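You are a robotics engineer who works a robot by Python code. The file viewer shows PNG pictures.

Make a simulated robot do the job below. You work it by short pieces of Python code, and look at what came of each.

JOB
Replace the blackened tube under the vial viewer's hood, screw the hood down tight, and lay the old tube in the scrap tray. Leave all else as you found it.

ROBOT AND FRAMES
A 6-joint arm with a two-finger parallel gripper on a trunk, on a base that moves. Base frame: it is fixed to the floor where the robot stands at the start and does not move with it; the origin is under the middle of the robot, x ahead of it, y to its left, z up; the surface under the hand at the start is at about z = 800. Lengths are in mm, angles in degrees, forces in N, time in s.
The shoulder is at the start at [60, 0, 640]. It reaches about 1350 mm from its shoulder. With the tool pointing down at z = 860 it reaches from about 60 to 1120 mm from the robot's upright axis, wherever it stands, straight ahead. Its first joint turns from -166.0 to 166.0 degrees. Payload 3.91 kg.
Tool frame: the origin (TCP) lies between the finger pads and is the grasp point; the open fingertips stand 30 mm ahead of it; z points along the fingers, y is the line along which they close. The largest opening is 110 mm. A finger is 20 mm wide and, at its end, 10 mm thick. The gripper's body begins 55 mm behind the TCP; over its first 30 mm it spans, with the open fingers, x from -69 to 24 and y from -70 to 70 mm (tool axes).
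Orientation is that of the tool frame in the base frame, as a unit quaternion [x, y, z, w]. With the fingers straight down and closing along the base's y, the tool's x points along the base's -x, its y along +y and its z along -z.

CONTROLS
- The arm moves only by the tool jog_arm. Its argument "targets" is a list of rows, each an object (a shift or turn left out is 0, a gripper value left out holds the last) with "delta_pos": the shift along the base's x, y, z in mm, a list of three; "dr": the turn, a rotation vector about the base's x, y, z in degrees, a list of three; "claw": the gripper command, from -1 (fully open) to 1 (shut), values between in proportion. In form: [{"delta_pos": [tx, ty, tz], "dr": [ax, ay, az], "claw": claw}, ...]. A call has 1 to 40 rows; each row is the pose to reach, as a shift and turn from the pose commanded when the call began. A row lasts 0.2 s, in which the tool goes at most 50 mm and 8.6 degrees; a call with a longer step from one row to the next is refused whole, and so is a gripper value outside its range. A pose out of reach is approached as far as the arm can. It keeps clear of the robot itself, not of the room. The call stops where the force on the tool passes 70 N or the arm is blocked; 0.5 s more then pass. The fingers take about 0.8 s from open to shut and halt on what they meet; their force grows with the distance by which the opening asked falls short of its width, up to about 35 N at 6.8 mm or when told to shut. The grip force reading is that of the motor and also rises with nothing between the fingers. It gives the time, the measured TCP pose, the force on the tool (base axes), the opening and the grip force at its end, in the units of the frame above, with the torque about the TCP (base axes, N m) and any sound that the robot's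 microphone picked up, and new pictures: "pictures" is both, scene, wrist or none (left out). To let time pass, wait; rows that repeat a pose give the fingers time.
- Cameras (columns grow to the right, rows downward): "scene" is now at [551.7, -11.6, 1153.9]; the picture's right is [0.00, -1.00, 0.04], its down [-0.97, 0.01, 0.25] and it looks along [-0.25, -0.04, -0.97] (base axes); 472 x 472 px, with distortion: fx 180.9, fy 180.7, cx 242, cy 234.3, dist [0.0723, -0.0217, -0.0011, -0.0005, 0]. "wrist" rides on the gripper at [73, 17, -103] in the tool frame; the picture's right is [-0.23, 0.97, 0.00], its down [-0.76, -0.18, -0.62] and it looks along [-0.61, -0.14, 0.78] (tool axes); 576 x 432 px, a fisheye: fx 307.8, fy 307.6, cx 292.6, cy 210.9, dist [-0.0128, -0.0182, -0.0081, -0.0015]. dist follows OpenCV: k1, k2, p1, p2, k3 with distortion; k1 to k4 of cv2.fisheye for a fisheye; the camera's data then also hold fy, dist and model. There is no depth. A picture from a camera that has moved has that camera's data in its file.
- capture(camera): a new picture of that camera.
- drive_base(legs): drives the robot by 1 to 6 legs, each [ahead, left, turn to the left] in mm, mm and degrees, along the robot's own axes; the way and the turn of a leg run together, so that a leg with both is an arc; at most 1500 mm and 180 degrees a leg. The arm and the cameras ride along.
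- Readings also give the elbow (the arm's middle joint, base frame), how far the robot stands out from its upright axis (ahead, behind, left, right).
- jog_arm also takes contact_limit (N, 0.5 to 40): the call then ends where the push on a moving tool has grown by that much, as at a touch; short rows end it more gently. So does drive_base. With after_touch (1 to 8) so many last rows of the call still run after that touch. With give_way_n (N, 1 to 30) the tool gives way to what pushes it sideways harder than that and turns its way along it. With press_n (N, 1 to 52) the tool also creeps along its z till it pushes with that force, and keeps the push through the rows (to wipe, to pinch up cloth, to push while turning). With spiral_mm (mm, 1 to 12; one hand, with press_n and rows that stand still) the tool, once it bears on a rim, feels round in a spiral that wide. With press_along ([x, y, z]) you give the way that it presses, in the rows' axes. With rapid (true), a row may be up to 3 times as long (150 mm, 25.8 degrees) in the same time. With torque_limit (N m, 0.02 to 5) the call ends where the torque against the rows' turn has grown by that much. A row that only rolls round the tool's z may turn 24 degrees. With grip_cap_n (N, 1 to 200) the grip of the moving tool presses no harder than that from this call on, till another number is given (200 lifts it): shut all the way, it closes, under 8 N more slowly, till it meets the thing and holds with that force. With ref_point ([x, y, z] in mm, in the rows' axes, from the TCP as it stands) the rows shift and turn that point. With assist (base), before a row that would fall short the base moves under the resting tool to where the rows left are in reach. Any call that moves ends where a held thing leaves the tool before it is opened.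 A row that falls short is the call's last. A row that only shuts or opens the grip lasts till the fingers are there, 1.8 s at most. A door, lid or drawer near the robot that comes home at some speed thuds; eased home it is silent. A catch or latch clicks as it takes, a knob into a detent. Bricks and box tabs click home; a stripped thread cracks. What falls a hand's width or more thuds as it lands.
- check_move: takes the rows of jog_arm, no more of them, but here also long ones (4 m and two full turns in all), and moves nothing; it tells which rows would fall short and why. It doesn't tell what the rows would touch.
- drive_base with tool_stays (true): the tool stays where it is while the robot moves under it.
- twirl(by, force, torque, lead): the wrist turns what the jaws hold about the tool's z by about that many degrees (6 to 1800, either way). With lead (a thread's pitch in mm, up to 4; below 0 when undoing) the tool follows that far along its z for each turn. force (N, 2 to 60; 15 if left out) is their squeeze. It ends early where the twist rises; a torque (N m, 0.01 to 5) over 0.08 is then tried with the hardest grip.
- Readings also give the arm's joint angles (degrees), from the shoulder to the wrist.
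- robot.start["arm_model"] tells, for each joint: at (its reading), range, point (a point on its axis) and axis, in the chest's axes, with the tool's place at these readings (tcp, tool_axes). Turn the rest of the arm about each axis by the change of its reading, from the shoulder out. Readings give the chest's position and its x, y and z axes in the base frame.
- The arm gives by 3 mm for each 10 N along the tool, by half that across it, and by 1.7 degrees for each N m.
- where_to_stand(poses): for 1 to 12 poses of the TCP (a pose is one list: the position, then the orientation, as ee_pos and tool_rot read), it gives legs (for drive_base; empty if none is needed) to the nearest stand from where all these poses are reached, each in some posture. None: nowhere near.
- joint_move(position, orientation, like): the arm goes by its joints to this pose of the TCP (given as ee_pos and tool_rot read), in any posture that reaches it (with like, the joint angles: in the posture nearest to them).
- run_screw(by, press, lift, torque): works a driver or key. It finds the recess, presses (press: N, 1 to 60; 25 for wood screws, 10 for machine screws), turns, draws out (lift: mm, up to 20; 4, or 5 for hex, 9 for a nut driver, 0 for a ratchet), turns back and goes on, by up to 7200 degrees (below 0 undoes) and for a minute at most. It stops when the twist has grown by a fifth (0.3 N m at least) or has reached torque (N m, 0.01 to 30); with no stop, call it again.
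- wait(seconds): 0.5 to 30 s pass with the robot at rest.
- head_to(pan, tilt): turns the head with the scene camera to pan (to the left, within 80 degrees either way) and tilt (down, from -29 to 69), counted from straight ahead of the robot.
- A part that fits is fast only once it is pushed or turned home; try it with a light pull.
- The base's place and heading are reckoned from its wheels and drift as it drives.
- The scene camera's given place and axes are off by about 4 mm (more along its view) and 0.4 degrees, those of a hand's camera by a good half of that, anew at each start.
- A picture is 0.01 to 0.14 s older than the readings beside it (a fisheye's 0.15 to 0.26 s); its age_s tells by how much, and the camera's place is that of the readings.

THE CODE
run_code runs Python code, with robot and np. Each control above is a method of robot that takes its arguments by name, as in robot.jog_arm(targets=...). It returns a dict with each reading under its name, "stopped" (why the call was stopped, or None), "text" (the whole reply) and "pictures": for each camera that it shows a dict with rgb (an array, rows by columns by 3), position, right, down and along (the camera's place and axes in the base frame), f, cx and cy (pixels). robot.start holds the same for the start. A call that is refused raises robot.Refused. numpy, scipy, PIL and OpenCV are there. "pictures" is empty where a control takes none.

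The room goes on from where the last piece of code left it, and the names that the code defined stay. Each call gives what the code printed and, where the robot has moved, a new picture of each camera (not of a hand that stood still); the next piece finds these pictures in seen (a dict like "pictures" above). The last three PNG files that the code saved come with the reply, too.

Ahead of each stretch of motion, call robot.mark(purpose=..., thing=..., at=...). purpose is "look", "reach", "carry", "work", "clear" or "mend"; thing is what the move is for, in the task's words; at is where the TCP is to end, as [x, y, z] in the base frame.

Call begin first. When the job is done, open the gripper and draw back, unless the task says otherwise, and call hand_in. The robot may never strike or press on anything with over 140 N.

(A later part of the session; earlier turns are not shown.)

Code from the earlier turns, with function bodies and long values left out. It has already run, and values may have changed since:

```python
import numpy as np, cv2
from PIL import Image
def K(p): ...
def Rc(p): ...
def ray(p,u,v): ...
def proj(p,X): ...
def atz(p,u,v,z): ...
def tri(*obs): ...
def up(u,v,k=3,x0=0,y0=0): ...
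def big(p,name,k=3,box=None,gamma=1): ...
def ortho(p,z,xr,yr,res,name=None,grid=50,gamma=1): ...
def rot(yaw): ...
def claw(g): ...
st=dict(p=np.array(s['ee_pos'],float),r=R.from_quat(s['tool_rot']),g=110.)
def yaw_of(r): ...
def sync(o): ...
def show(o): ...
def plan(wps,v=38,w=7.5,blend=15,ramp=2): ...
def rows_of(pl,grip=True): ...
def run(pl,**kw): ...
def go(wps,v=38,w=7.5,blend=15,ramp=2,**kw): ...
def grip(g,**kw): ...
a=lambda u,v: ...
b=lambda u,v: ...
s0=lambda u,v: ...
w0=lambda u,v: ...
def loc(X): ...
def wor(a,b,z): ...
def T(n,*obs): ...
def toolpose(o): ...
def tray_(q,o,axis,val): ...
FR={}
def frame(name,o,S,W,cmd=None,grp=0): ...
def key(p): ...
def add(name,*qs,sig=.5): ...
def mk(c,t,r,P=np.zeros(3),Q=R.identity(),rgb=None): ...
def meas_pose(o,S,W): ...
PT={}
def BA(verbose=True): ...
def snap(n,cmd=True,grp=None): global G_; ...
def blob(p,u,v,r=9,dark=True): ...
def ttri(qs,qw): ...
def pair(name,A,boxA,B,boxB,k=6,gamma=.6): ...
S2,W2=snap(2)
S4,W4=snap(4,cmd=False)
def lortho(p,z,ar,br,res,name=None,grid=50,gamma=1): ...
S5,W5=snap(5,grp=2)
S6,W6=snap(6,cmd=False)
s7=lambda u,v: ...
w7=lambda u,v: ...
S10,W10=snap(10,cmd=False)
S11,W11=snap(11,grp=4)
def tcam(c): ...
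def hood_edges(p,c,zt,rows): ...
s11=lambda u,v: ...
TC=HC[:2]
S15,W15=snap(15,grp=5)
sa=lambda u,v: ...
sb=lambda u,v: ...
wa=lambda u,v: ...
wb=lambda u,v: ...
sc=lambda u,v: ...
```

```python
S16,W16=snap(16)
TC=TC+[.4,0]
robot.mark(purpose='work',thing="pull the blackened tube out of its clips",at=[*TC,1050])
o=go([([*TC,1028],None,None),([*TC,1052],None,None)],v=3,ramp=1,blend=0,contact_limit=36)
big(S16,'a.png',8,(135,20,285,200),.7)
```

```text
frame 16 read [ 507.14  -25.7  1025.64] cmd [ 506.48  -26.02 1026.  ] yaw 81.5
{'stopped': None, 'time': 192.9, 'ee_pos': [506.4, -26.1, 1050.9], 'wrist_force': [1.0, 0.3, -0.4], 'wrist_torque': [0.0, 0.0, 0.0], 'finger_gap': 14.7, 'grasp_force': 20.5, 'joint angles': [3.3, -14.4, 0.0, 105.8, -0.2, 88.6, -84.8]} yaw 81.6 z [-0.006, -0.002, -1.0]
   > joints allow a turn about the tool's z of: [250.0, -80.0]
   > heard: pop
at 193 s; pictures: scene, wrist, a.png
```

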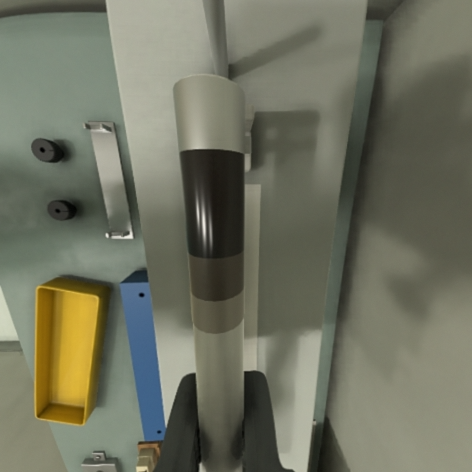

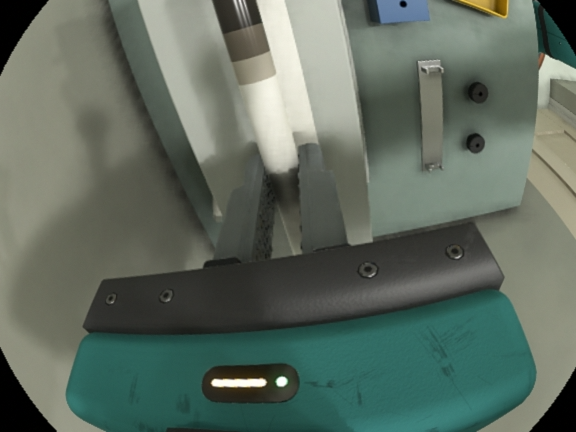

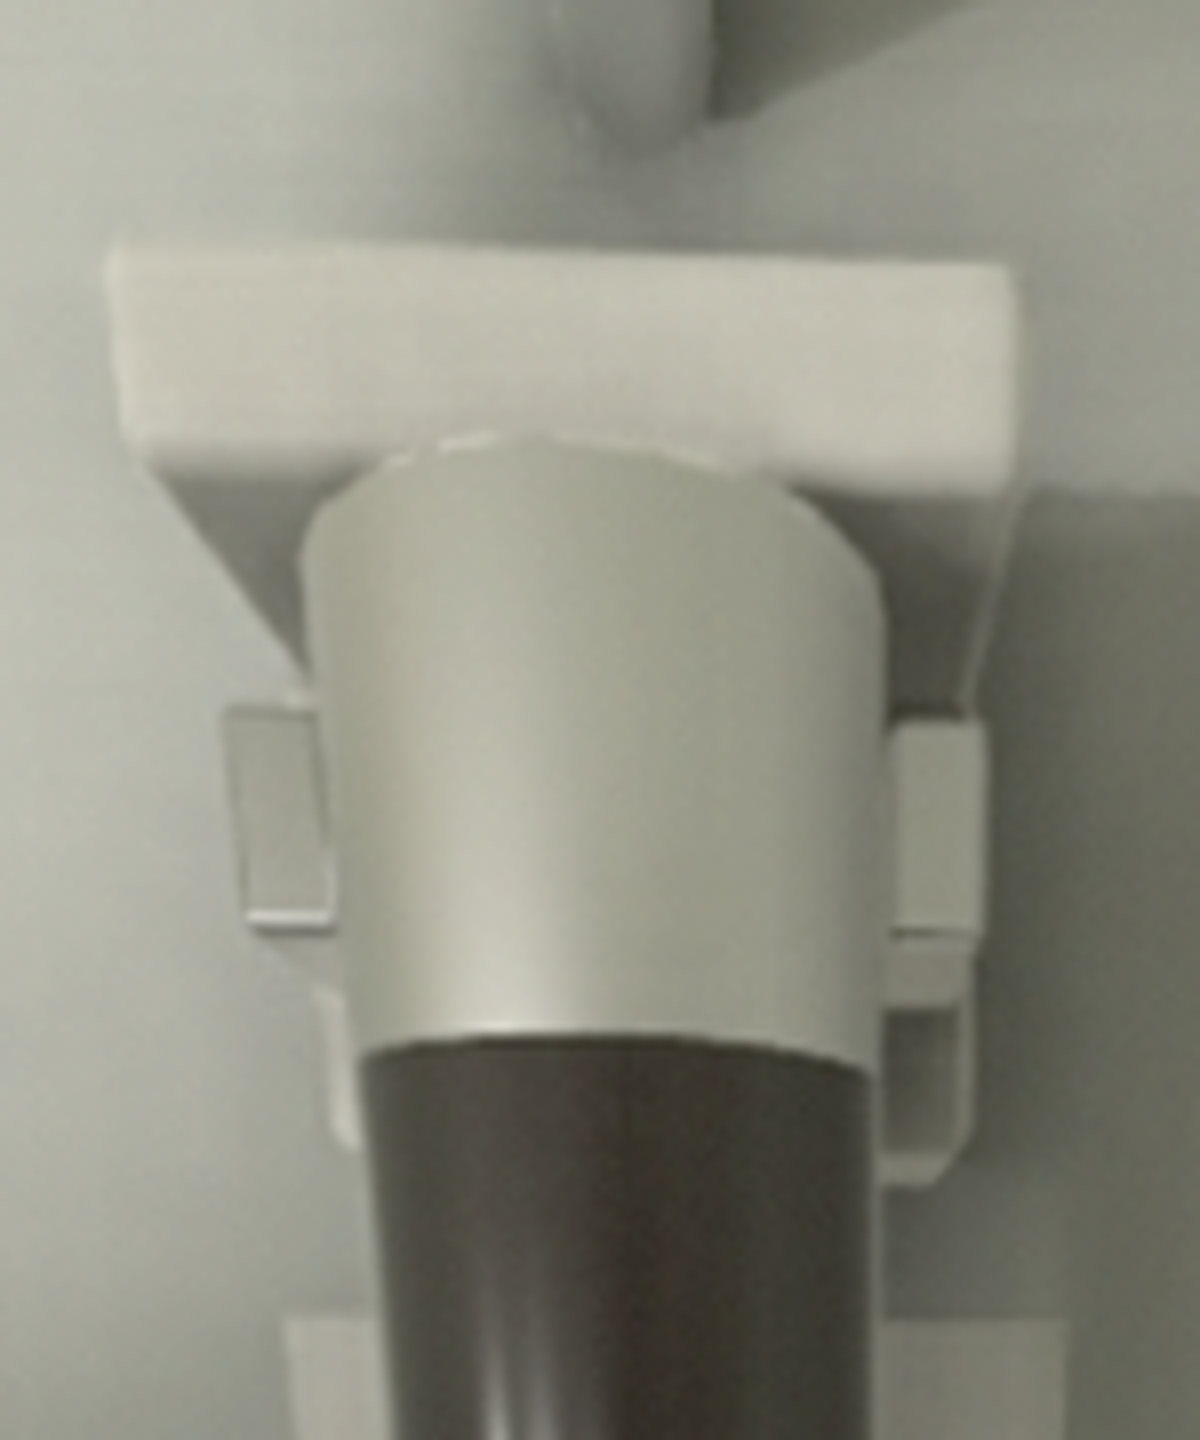

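```python
S17,W17=snap(17)
s5=lambda u,v:(S5,*up(u,v,8,290,260)); s6=lambda u,v:(S6,*up(u,v,8,320,290)); s10=lambda u,v:(S10,*up(u,v,4,280,80)); w10=lambda u,v:(W10,*up(u,v,8,100,90)); w5=lambda u,v:(W5,*up(u,v,5,0,0))
add('cLnearIn',s5(517,500),s6(556,550),s10(697,97)); add('cLnearOut',s5(466,500),s6(486,550),s10(650,97)); add('cLfarIn',s5(843,498),s6(963,543),w5(927,1147))
add('cPlateNL',s5(255,222),s6(176,150),s10(393,92)); add('cPlateNR',s10(181,1477),w10(538,155))
add('cLfloorFar',s5(720,395),s6(768,388),w5(943,1110)); add('cRfloorFar',s10(420,1489),w10(262,478),w5(503,97))
add('cRfarIn',w10(207,543),w5(455,108))
add('bNL',w5(522,1207),sig=1)
add('nL',blob(S10,221,234,17),blob(S6,221,432,12),blob(W6,286,181,10),(W11,*blob(W11,471,69,3)[1:]),(W15,*blob(W15,468,134,3)[1:]),sig=1) if 0 else None
BA(False)
for n in PT:
    if n[0]=='c': print(n,loc(PT[n]))
zt=PT['cLnearIn'][2]
print('R near in',loc(atz(FR[10]['w'],*w10(420,466)[1:],zt)),'R floor near',loc(atz(FR[10]['s'],*s10(281,1494)[1:],PT['cRfloorFar'][2])))
```

```text
frame 17 read [ 506.62  -26.12 1050.83] cmd [ 506.88  -26.02 1052.  ] yaw 81.5
cal [-0.08 -2.1   1.99 -0.09 -0.19  0.09  2.45  3.64 -2.81 -0.22  0.07 -0.04
  9.2 ] off {0: array([0.49, 0.12, 0.52]), 1: array([0.54, 0.48, 1.14]), 2: array([0.34, 0.04, 0.05]), 3: array([-0.7 ,  1.17, -0.  ]), 4: array([-0.18,  0.18, -0.9 ]), 5: array([ 0.21,  0.11, -0.37])} rms px 0.32 [(('hNR', 0, 'W'), [-1.8, -0.1])]
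cLfarIn [-161.3  160.6  819.4]
cLfloorFar [-161.7  160.8  811.4]
cLnearIn [-179.   161.   819.9]
cLnearOut [-181.8  161.   819.9]
cPlateNL [-185.8  167.5  803.3]
cPlateNR [-184.4   10.5  803.1]
cRfarIn [-160.6   22.8  819.8]
cRfloorFar [-161.    22.7  811.2]
R near in [-178.1   22.4  819.9] R floor near [-177.7   23.1  811.2]
at 193 s; pictures: none, as the robot has not moved
```

```python
CP=wor(-169.8,89,0)[:2]
robot.mark(purpose='carry',thing="old tube, to the tube rest",at=[*CP,836])
o=go([([*TC,1072],None,None),(wor(-150,75,1062),None,None),([*CP,940],None,None),([*CP,850],rot(81.5),None)],blend=14,ramp=3)
```

```text
{'stopped': None, 'time': 196.2, 'ee_pos': [349.9, 86.0, 850.9], 'wrist_force': [0.0, 0.2, 0.4], 'wrist_torque': [0.0, 0.0, 0.02], 'finger_gap': 14.7, 'grasp_force': 20.5, 'joint angles': [-16.7, -27.2, 0.0, 136.0, -0.2, 71.4, -64.7]} yaw 81.6 z [-0.003, -0.003, -1.0]
   > joints allow a turn about the tool's z of: [230.0, -100.0]
at 196 s; pictures: scene, wrist
```

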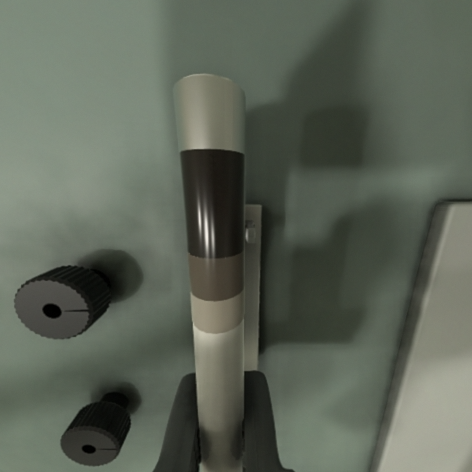

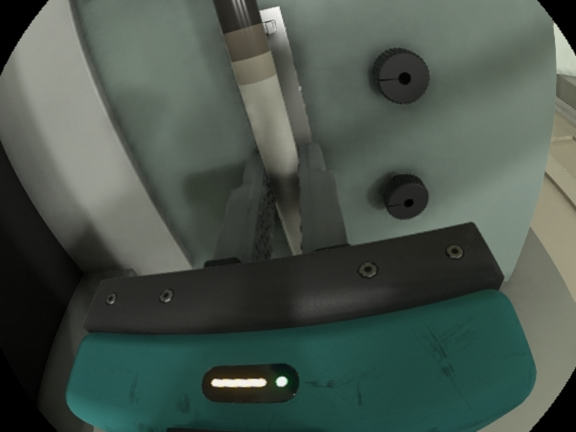

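```python
S18,W18=snap(18)
pair('a.png',S18,(230,195,280,255),W18,(245,0,295,60),k=16,gamma=.7)
for n in ('cLfarIn','cPlateNR'): print(n,proj(FR[18]['s'],PT[n]),proj(FR[18]['w'],PT[n]))
add('nL',blob(S18,52,311,13),blob(W18,408,203,7),blob(S10,221,234,17),sig=.5); add('nR',blob(S18,89,449,10),blob(W18,404,78,9),sig=.5)
print(ttri(blob(S18,52,311,13),blob(W18,408,203,7)),ttri(blob(S18,89,449,10),blob(W18,404,78,9)))
```

```text
frame 18 read [349.83  86.07 850.33] cmd [351.02  87.59 850.  ] yaw 81.5
cLfarIn [[247.44 226.6 ]] [[298.53 262.37]]
cPlateNR [[206.82 456.99]] [[276.93   7.55]]
(array([-40.9,  64.2,  31.7]), [0.5, 0.5]) (array([34. , 64.8, 31.3]), [0.4, 0.4])
at 196 s; pictures: a.png
```

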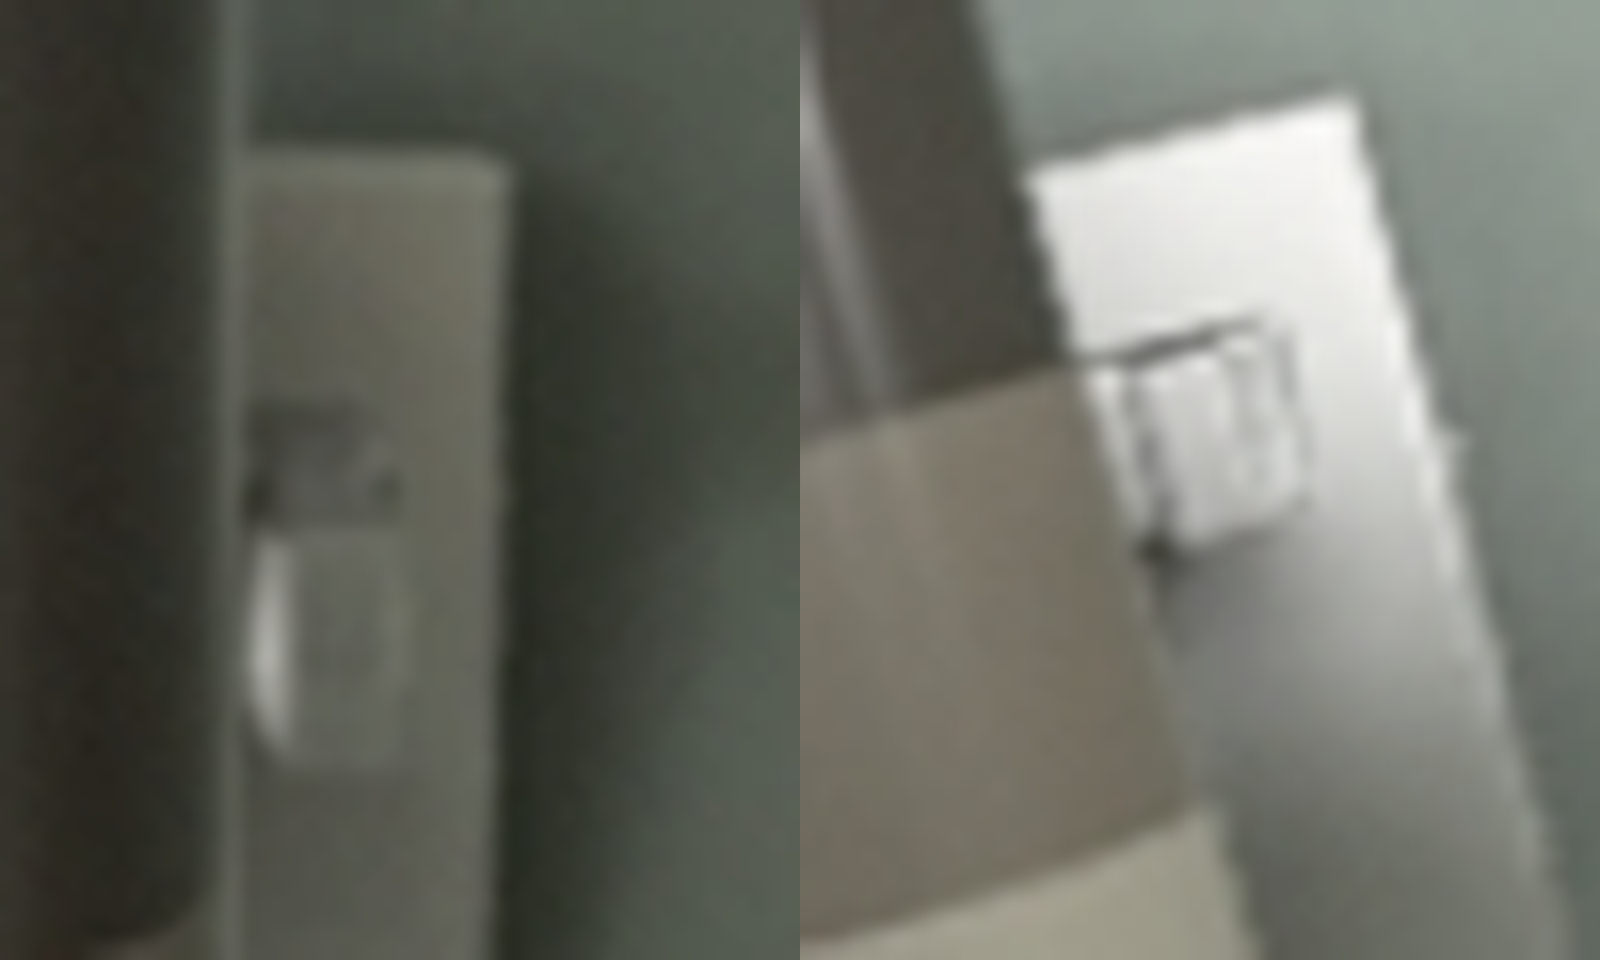

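```python
f1=atz(tcam('S'),*up(285,640,16,230,195),30.5); f2=atz(tcam('W'),*up(1160-800,460,16,245,0),30.5); print(f1,f2)
dy=((f1[1]+8.75)+(f2[1]-8.75))/2; print('slot centre y in tool',dy)
CP=CP+st['r'].apply([0,np.clip(dy,-1.5,1.5),0])[:2]
o=go([([*CP,846],None,None),([*CP,833],None,None)],v=2.5,ramp=1,blend=0,contact_limit=4)
```

```text
[-70.39  -9.69  30.5 ] [68.3   8.16 30.5 ]
slot centre y in tool -0.763336912914788
{'stopped': "stopped in row 8: the force on the tool changed by as much as was asked; the commanded pose now lies on the row's line, as far along as the tool got", 'time': 198.4, 'ee_pos': [351.5, 87.8, 836.3], 'wrist_force': [1.1, -0.1, -0.4], 'wrist_torque': [0.02, -0.07, 0.04], 'finger_gap': 14.7, 'grasp_force': 21.0, 'joint angles': [-16.8, -26.6, 0.0, 137.2, -0.2, 69.5, -64.6]} yaw 81.6 z [-0.003, -0.003, -1.0]
   > joints allow a turn about the tool's z of: [230.0, -100.0]
   > stopped in row 8: the force on the tool changed by as much as was asked; the commanded pose now lies on the row's line, as far along as the tool got
at 198 s; pictures: scene, wrist
```

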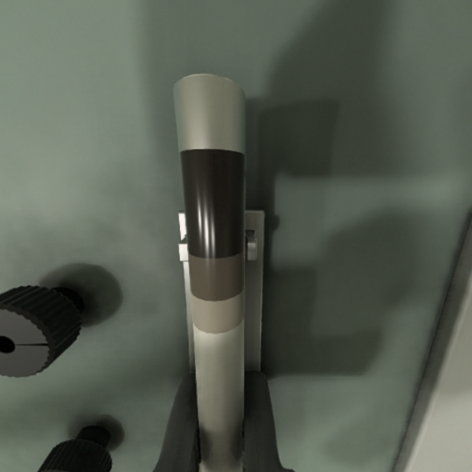

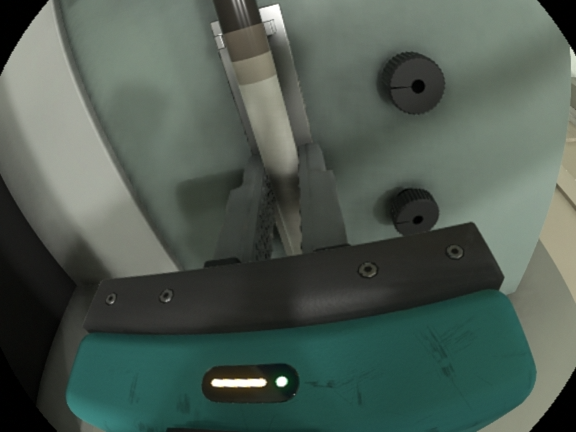

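```python
S19,W19=snap(19,cmd=False); st['p']=np.array([*(CP+[-.5,-.3]),FR[19]['pose'][0][2]]); st['r']=rot(81.5); CP=st['p'][:2].copy(); CPZ=st['p'][2]
hd=np.radians(-.2); fw=np.array([np.cos(hd),np.sin(hd),0])
for n,f in FR.items():
    P,Q=f['pose']; print(n,'yaw %.0f'%yaw_of(Q),'dir in tool',Q.inv().apply(fw)[:2],'j1',f['o']['joint angles'][0],'ahead of TCP %.1f'%(f['o']['stands out'][0]-(P-[-2.4,.9,0])@fw),f['o']['stands out'])
big(S11,'a.png',6,(330,0,472,130),.6); big(S4,'b.png',6,(290,290,472,472),.6); big(S2,'c.png',6,(0,0,160,140),.6)
```

```text
frame 19 read [351.51  87.52 835.77] cmd [351.5  87.8 836.3] yaw 81.5
0 yaw 0 dir in tool [-1. -0.] j1 1.1 ahead of TCP 116.6 [584.0, 305.0, 305.0, 305.0]
1 yaw -8 dir in tool [-0.99  0.14] j1 -13.1 ahead of TCP 119.8 [645.0, 305.0, 305.0, 305.0]
2 yaw -8 dir in tool [-0.99  0.14] j1 -12.8 ahead of TCP 119.8 [648.0, 305.0, 305.0, 305.0]
3 yaw -8 dir in tool [-0.99  0.14] j1 -13.1 ahead of TCP 119.4 [648.0, 305.0, 305.0, 305.0]
4 yaw 163 dir in tool [ 0.96 -0.29] j1 -13.0 ahead of TCP 90.0 [618.0, 305.0, 305.0, 305.0]
5 yaw 82 dir in tool [-0.14 -0.99] j1 -30.9 ahead of TCP 63.1 [358.0, 305.0, 305.0, 305.0]
6 yaw 82 dir in tool [-0.14 -0.99] j1 -30.8 ahead of TCP 64.3 [359.0, 305.0, 305.0, 305.0]
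7 yaw -9 dir in tool [-0.99  0.15] j1 20.2 ahead of TCP 119.6 [608.0, 305.0, 305.0, 305.0]
8 yaw 132 dir in tool [ 0.67 -0.75] j1 20.6 ahead of TCP 54.7 [545.0, 305.0, 305.0, 305.0]
9 yaw 132 dir in tool [ 0.67 -0.75] j1 20.6 ahead of TCP 55.0 [545.0, 305.0, 305.0, 305.0]
10 yaw 82 dir in tool [-0.14 -0.99] j1 -16.2 ahead of TCP 56.3 [340.0, 328.0, 305.0, 305.0]
11 yaw 82 dir in tool [-0.14 -0.99] j1 0.1 ahead of TCP 57.3 [570.0, 305.0, 305.0, 305.0]
12 yaw 82 dir in tool [-0.14 -0.99] j1 0.0 ahead of TCP 56.8 [569.0, 305.0, 305.0, 305.0]
13 yaw 81 dir in tool [-0.14 -0.99] j1 31.6 ahead of TCP 63.2 [417.0, 305.0, 305.0, 305.0]
14 yaw 82 dir in tool [-0.14 -0.99] j1 31.7 ahead of TCP 64.8 [417.0, 305.0, 305.0, 305.0]
15 yaw 81 dir in tool [-0.14 -0.99] j1 3.3 ahead of TCP 56.8 [566.0, 305.0, 305.0, 305.0]
16 yaw 81 dir in tool [-0.14 -0.99] j1 3.2 ahead of TCP 56.6 [566.0, 305.0, 305.0, 305.0]
17 yaw 82 dir in tool [-0.14 -0.99] j1 3.3 ahead of TCP 56.6 [566.0, 305.0, 305.0, 305.0]
18 yaw 82 dir in tool [-0.14 -0.99] j1 -16.7 ahead of TCP 60.1 [412.0, 305.0, 305.0, 305.0]
19 yaw 82 dir in tool [-0.14 -0.99] j1 -16.8 ahead of TCP 59.4 [413.0, 305.0, 305.0, 305.0]
at 198 s; pictures: a.png, b.png, c.png
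```

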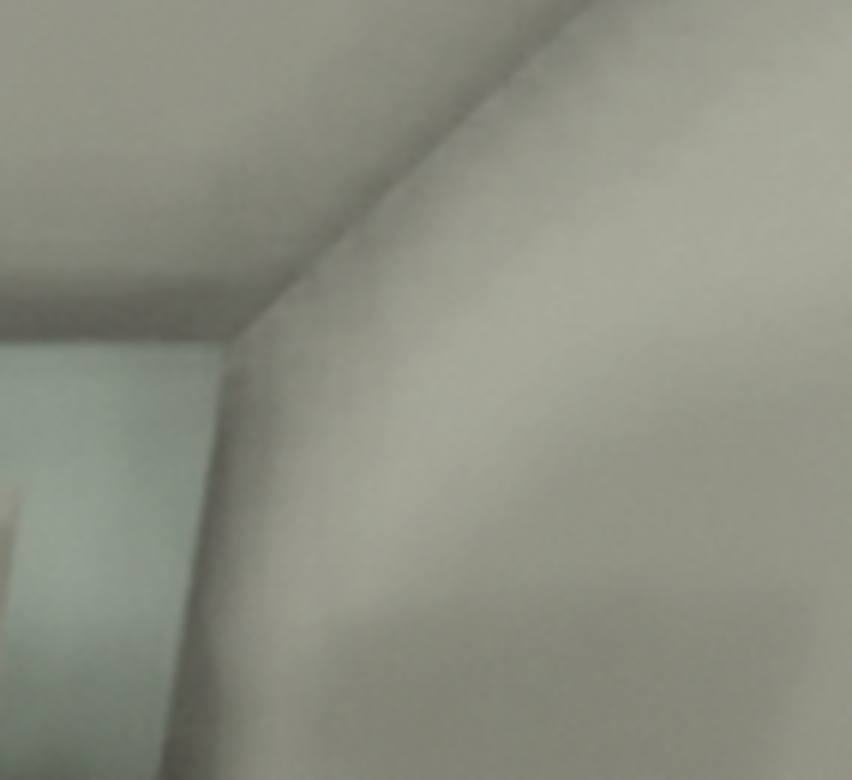

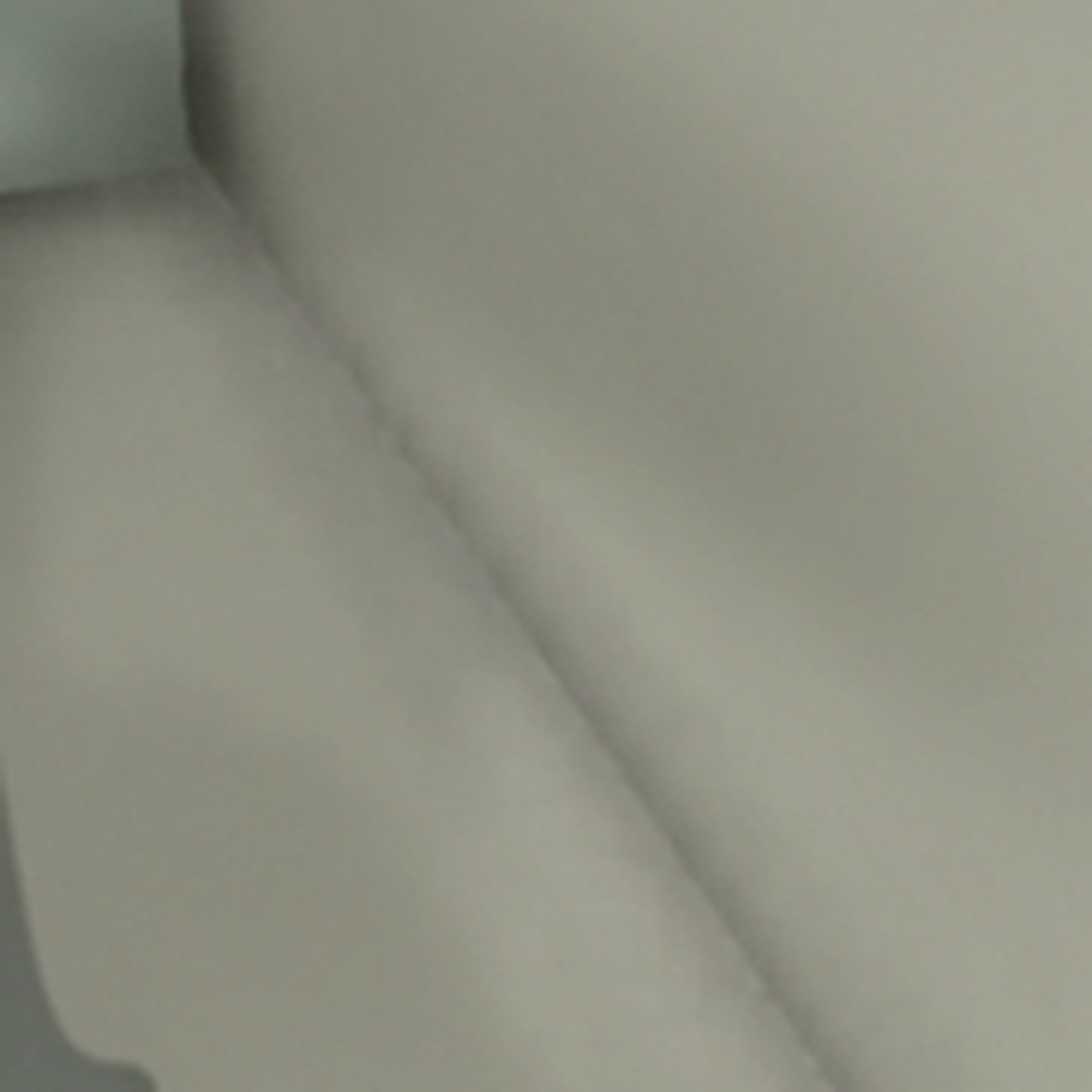

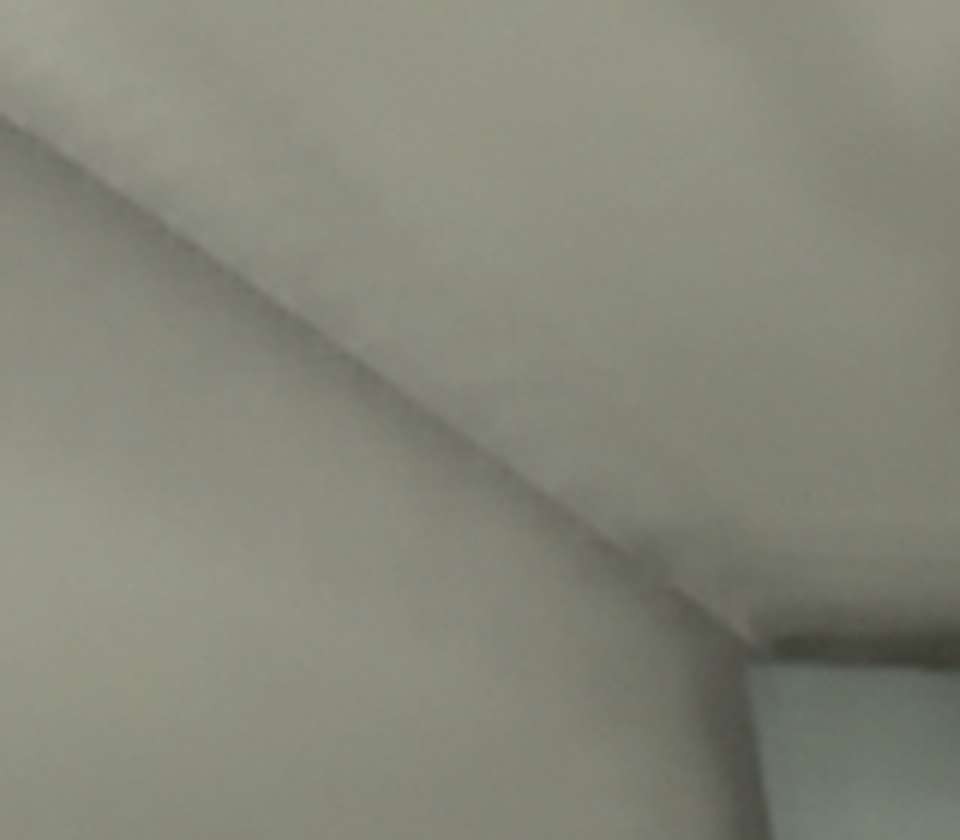

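```python
L=[(11,up(560,35,6,330,0)),(11,up(380,196,6,330,0)),(4,up(830,1075,6,290,290)),(4,up(540,655,6,290,290)),(2,up(30,138,6,0,0)),(2,up(450,420,6,0,0)),(0,up(10,3)),(0,up(240,178))]
A=np.zeros((2,2));B=np.zeros(2);rs=[]
for n,uv in L:
    c,d=ray(FR[n]['s'],*uv); d=d[:2]/np.linalg.norm(d[:2]); M=np.eye(2)-np.outer(d,d); A+=M;B+=M@c[:2]; rs.append((M,c[:2]))
X=np.linalg.solve(A,B); print('wall corner',loc([*X,0]),[round(np.linalg.norm(M@(X-c)),1) for M,c in rs])
im=Image.new('RGB',(1400,1500))
for i,n in enumerate((2,7)): im.paste(lortho(FR[n]['s'],808,(50,200),(-60,220),.2,None,20,.7),(0,750*i))
im.save('a.png')
```

```text
wall corner [200.6 292.    0. ] [np.float64(0.6), np.float64(0.6), np.float64(0.4), np.float64(0.4), np.float64(0.6), np.float64(0.6), np.float64(0.7), np.float64(0.7)]
at 198 s; pictures: a.png
```

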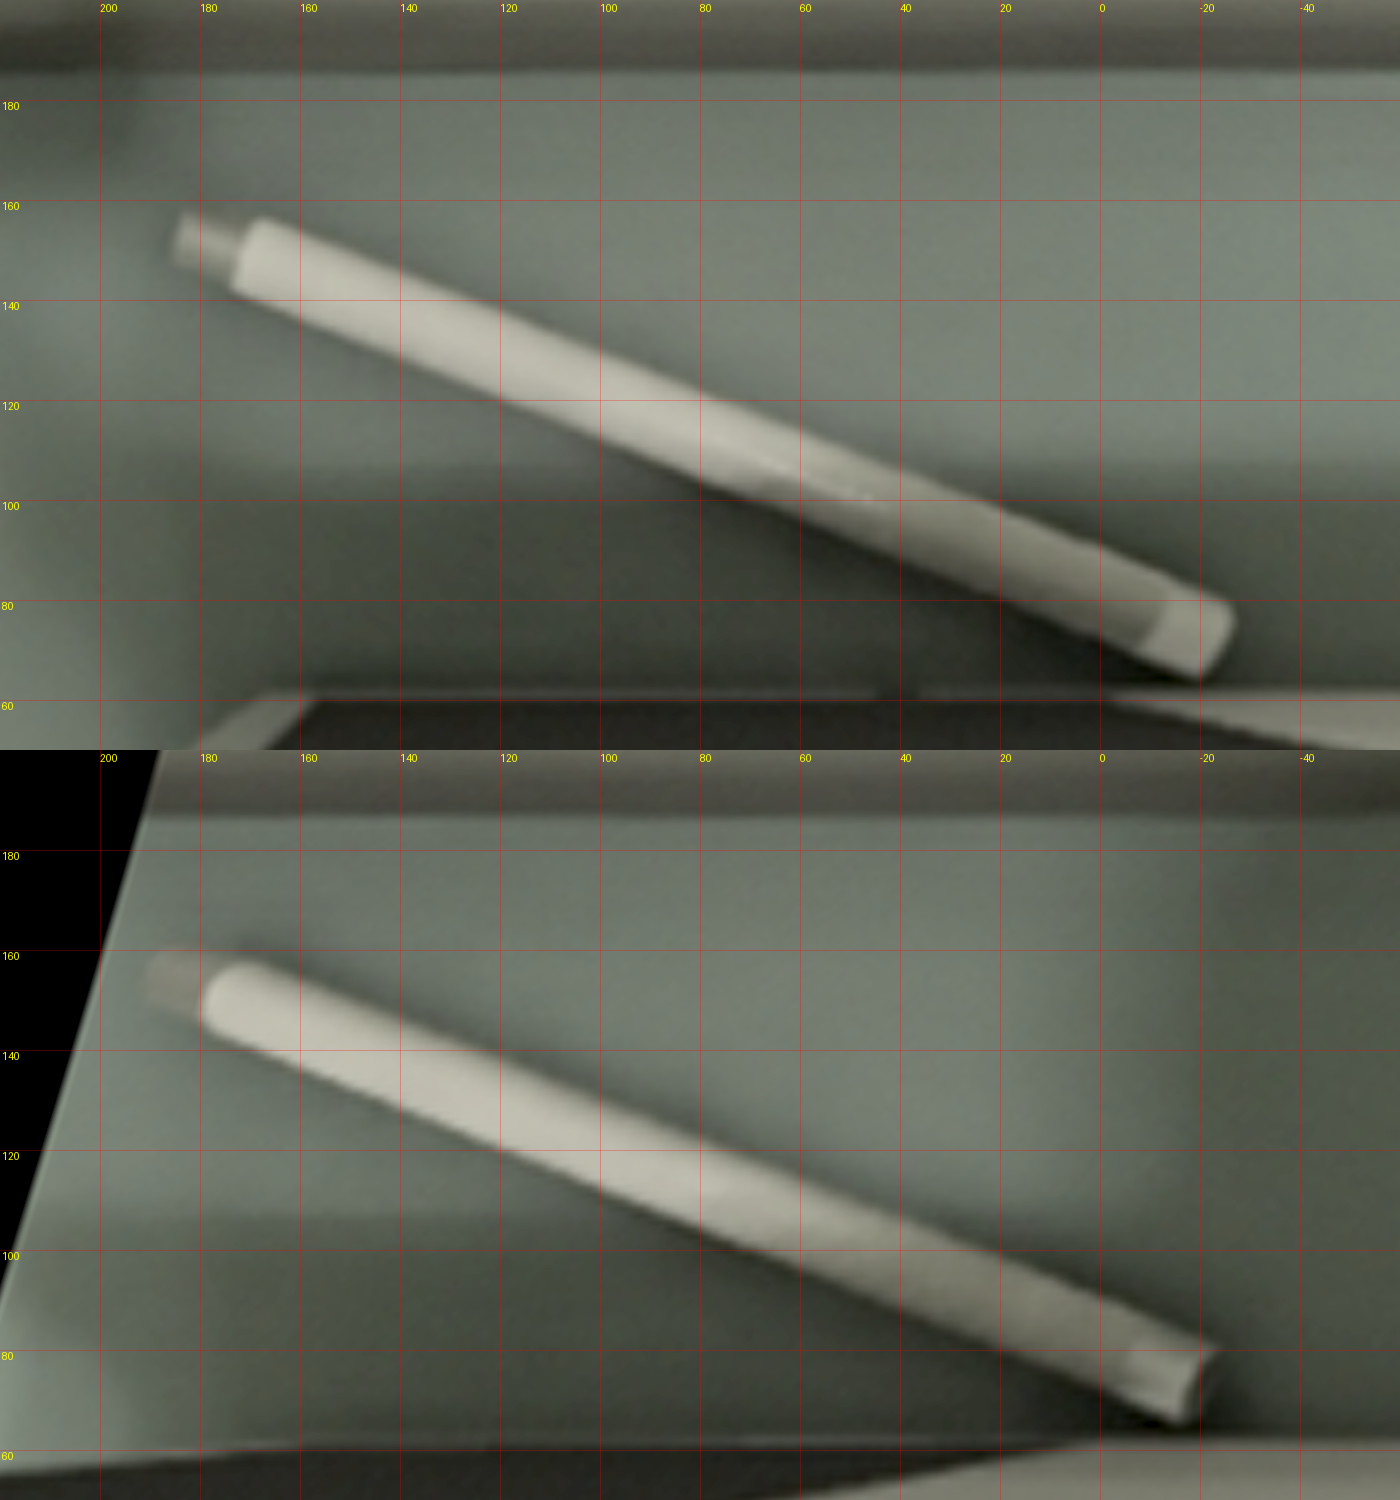

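```python
robot.mark(purpose='clear',thing="old tube",at=[*CP,880])
grip(34)
SP=wor(126,77,0)[:2]
robot.mark(purpose='reach',thing="new tube behind the viewer",at=[*SP,832])
pl=plan([([*CP,900],None,None),(wor(-135,80,1105),None,50),([*SP,1105],rot(74.4),60),([*SP,975],None,None)],blend=18,ramp=3)
print([loc(p).round(0).tolist() for p,_,_ in pl])
print(robot.check_move(targets=rows_of(pl+[(np.array([*SP,831.]),rot(74.4),60)],False))['text'])
o=run(pl); print(o['stands out'],o['elbow'])
```

```text
{'stopped': None, 'time': 199.0, 'ee_pos': [351.0, 87.9, 836.5], 'wrist_force': [0.1, -0.5, -1.2], 'wrist_torque': [-0.02, 0.06, 0.0], 'finger_gap': 33.7, 'grasp_force': 0.1, 'joint angles': [-16.8, -26.7, 0.0, 137.2, -0.2, 69.6, -64.6]} yaw 81.6 z [-0.003, -0.003, -1.0]
   > mean force: [0.04, -0.59, -0.09]
   > joints allow a turn about the tool's z of: [230.0, -100.0]
[[-170.0, 89.0, 845.0], [-170.0, 89.0, 863.0], [-169.0, 88.0, 891.0], [-165.0, 88.0, 928.0], [-159.0, 86.0, 964.0], [-153.0, 84.0, 1000.0], [-146.0, 83.0, 1036.0], [-140.0, 81.0, 1072.0], [-126.0, 80.0, 1100.0], [-94.0, 80.0, 1105.0], [-57.0, 79.0, 1105.0], [-20.0, 79.0, 1105.0], [16.0, 78.0, 1105.0], [53.0, 78.0, 1105.0], [90.0, 77.0, 1105.0], [119.0, 77.0, 1097.0], [126.0, 77.0, 1067.0], [126.0, 77.0, 1030.0], [126.0, 77.0, 1003.0], [126.0, 77.0, 984.0], [126.0, 77.0, 975.0]]
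every row is in reach
{'stopped': None, 'time': 203.7, 'ee_pos': [640.9, 32.1, 974.8], 'wrist_force': [-0.5, 0.3, -0.3], 'wrist_torque': [-0.02, 0.01, 0.02], 'finger_gap': 59.0, 'grasp_force': 0.1, 'joint angles': [-3.3, -1.4, 0.0, 101.6, -0.2, 79.6, -71.2]} yaw 74.6 z [-0.0, -0.003, -1.0]
   > joints allow a turn about the tool's z of: [240.0, -100.0]
[707.0, 305.0, 305.0, 305.0] [90.6, 2.2, 1235.6]
at 204 s; pictures: scene, wrist
```

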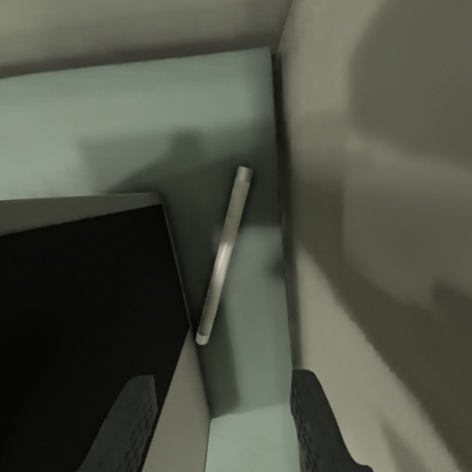

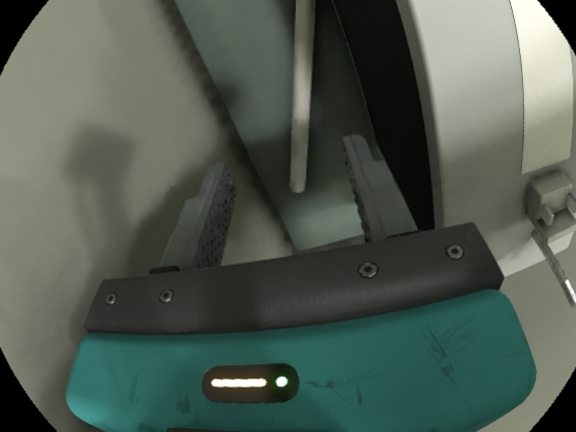

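```python
S20,W20=snap(20,grp=6)
im=Image.new('RGB',(1400,1500))
for i,c in enumerate('sw'): im.paste(lortho(FR[20][c],807.5,(50,200),(-60,220),.2,None,20,.6),(0,750*i))
im.save('a.png')
print('deck edge',[loc(atz(FR[20]['w'],u,v,989)) for u,v in((412,5),(432,100),(442,200))],loc(FR[20]['pose'][0]))
big(W20,'b.png',10,(490,150,576,310),.7)
```

```text
frame 20 read [640.77  32.27 974.31] cmd [641.7   31.49 975.  ] yaw 74.5
deck edge [array([ 61.2,  13.5, 989. ]), array([ 61.6,  45.7, 989. ]), array([ 61.8,  88.7, 989. ])] [125.   77.6 974.3]
at 204 s; pictures: a.png, b.png
```

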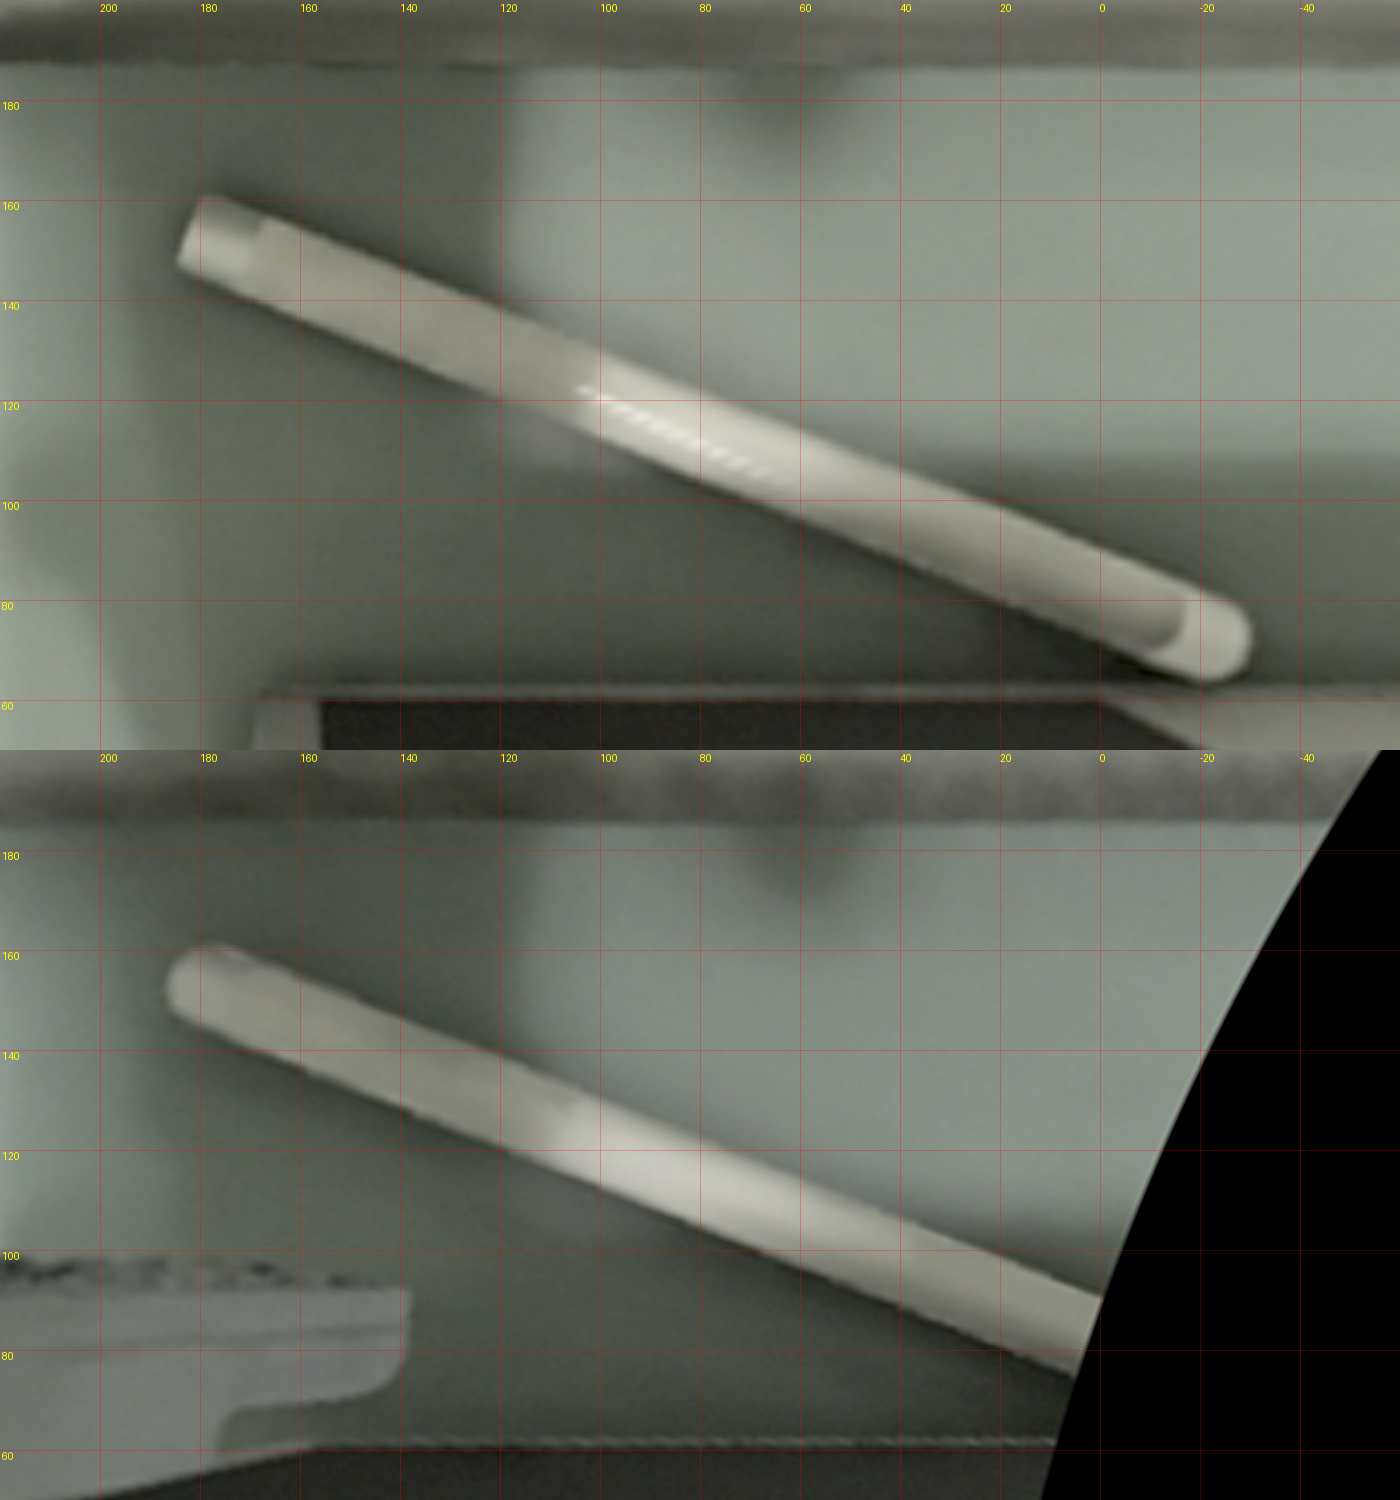

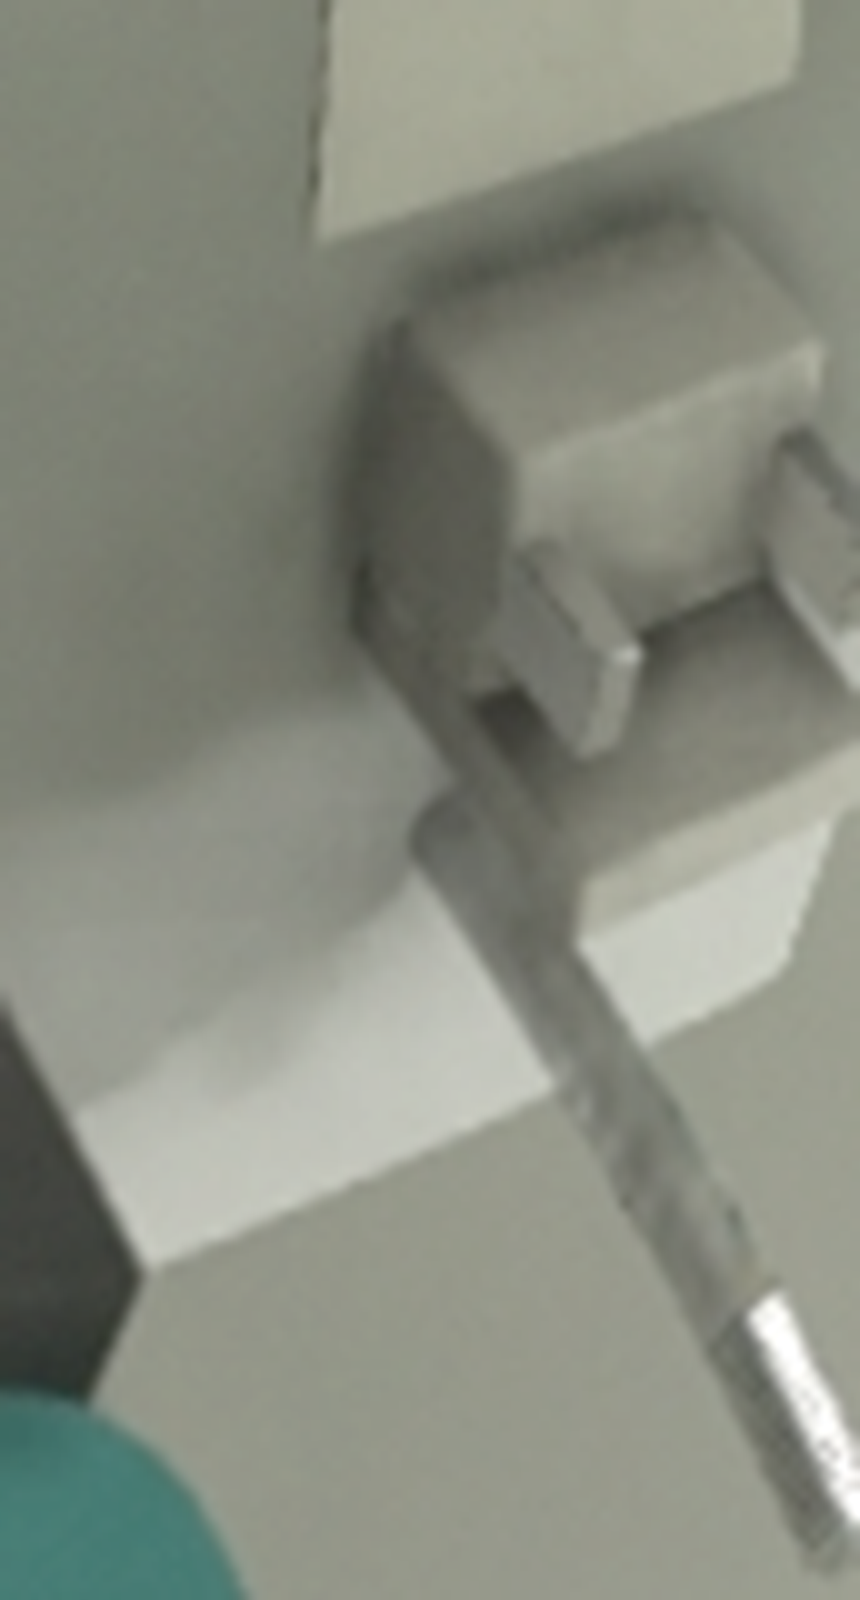

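```python
SP=wor(127.3,76.5,0)[:2]
o=go([([*SP,960],None,62),([*SP,832.3],None,62)],v=5,ramp=1,blend=0,contact_limit=7); print(o['stands out'],o['elbow'])
```

```text
{'stopped': "stopped in row 29: the force on the tool changed by as much as was asked; the commanded pose now lies on the row's line, as far along as the tool got", 'time': 210.0, 'ee_pos': [643.5, 30.3, 845.3], 'wrist_force': [0.1, -0.1, 1.8], 'wrist_torque': [-0.06, -0.03, -0.03], 'finger_gap': 61.8, 'grasp_force': 0.1, 'joint angles': [-3.1, 1.4, 0.0, 112.4, -0.2, 65.8, -71.2]} yaw 74.3 z [0.004, -0.002, -1.0]
   > joints allow a turn about the tool's z of: [240.0, -100.0]
   > stopped in row 29: the force on the tool changed by as much as was asked; the commanded pose now lies on the row's line, as far along as the tool got
[709.0, 305.0, 305.0, 305.0] [122.2, 3.5, 1231.1]
at 210 s; pictures: scene, wrist
```

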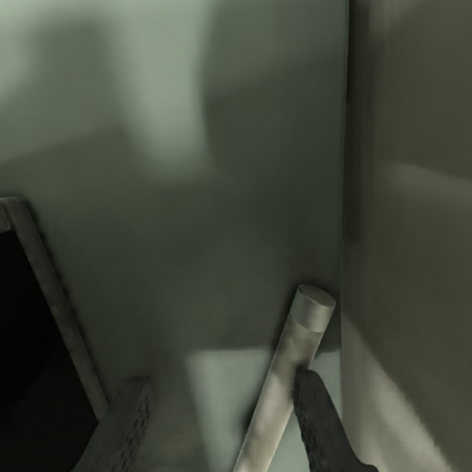

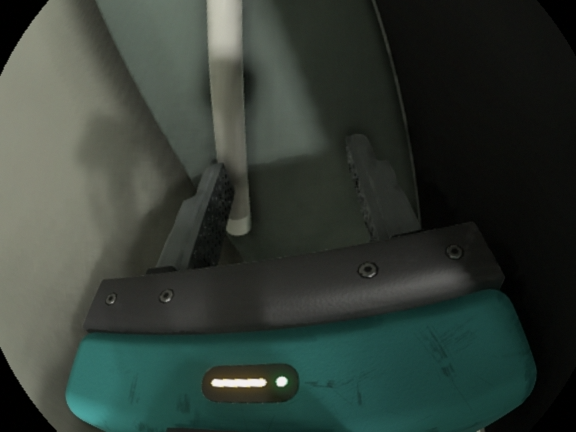

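```python
S21,W21=snap(21,cmd=False)
im=Image.new('RGB',(1400,1280))
for i,c in enumerate('sw'): im.paste(lortho(FR[21][c],807.5,(45,205),(-130,220),.25,None,20,.55),(0,640*i))
im.save('a.png')
c1=robot.capture(camera='scene')['pictures']['scene']; c2=robot.capture(camera='wrist')['pictures']['wrist']
big(c1,'b.png',3,None,.55); big(c2,'c.png',3,None,.55)
```

```text
frame 21 read [643.31  31.16 845.39] cmd [643.5  30.3 845.3] yaw 74.4
at 210 s; pictures: a.png, b.png, c.png
```

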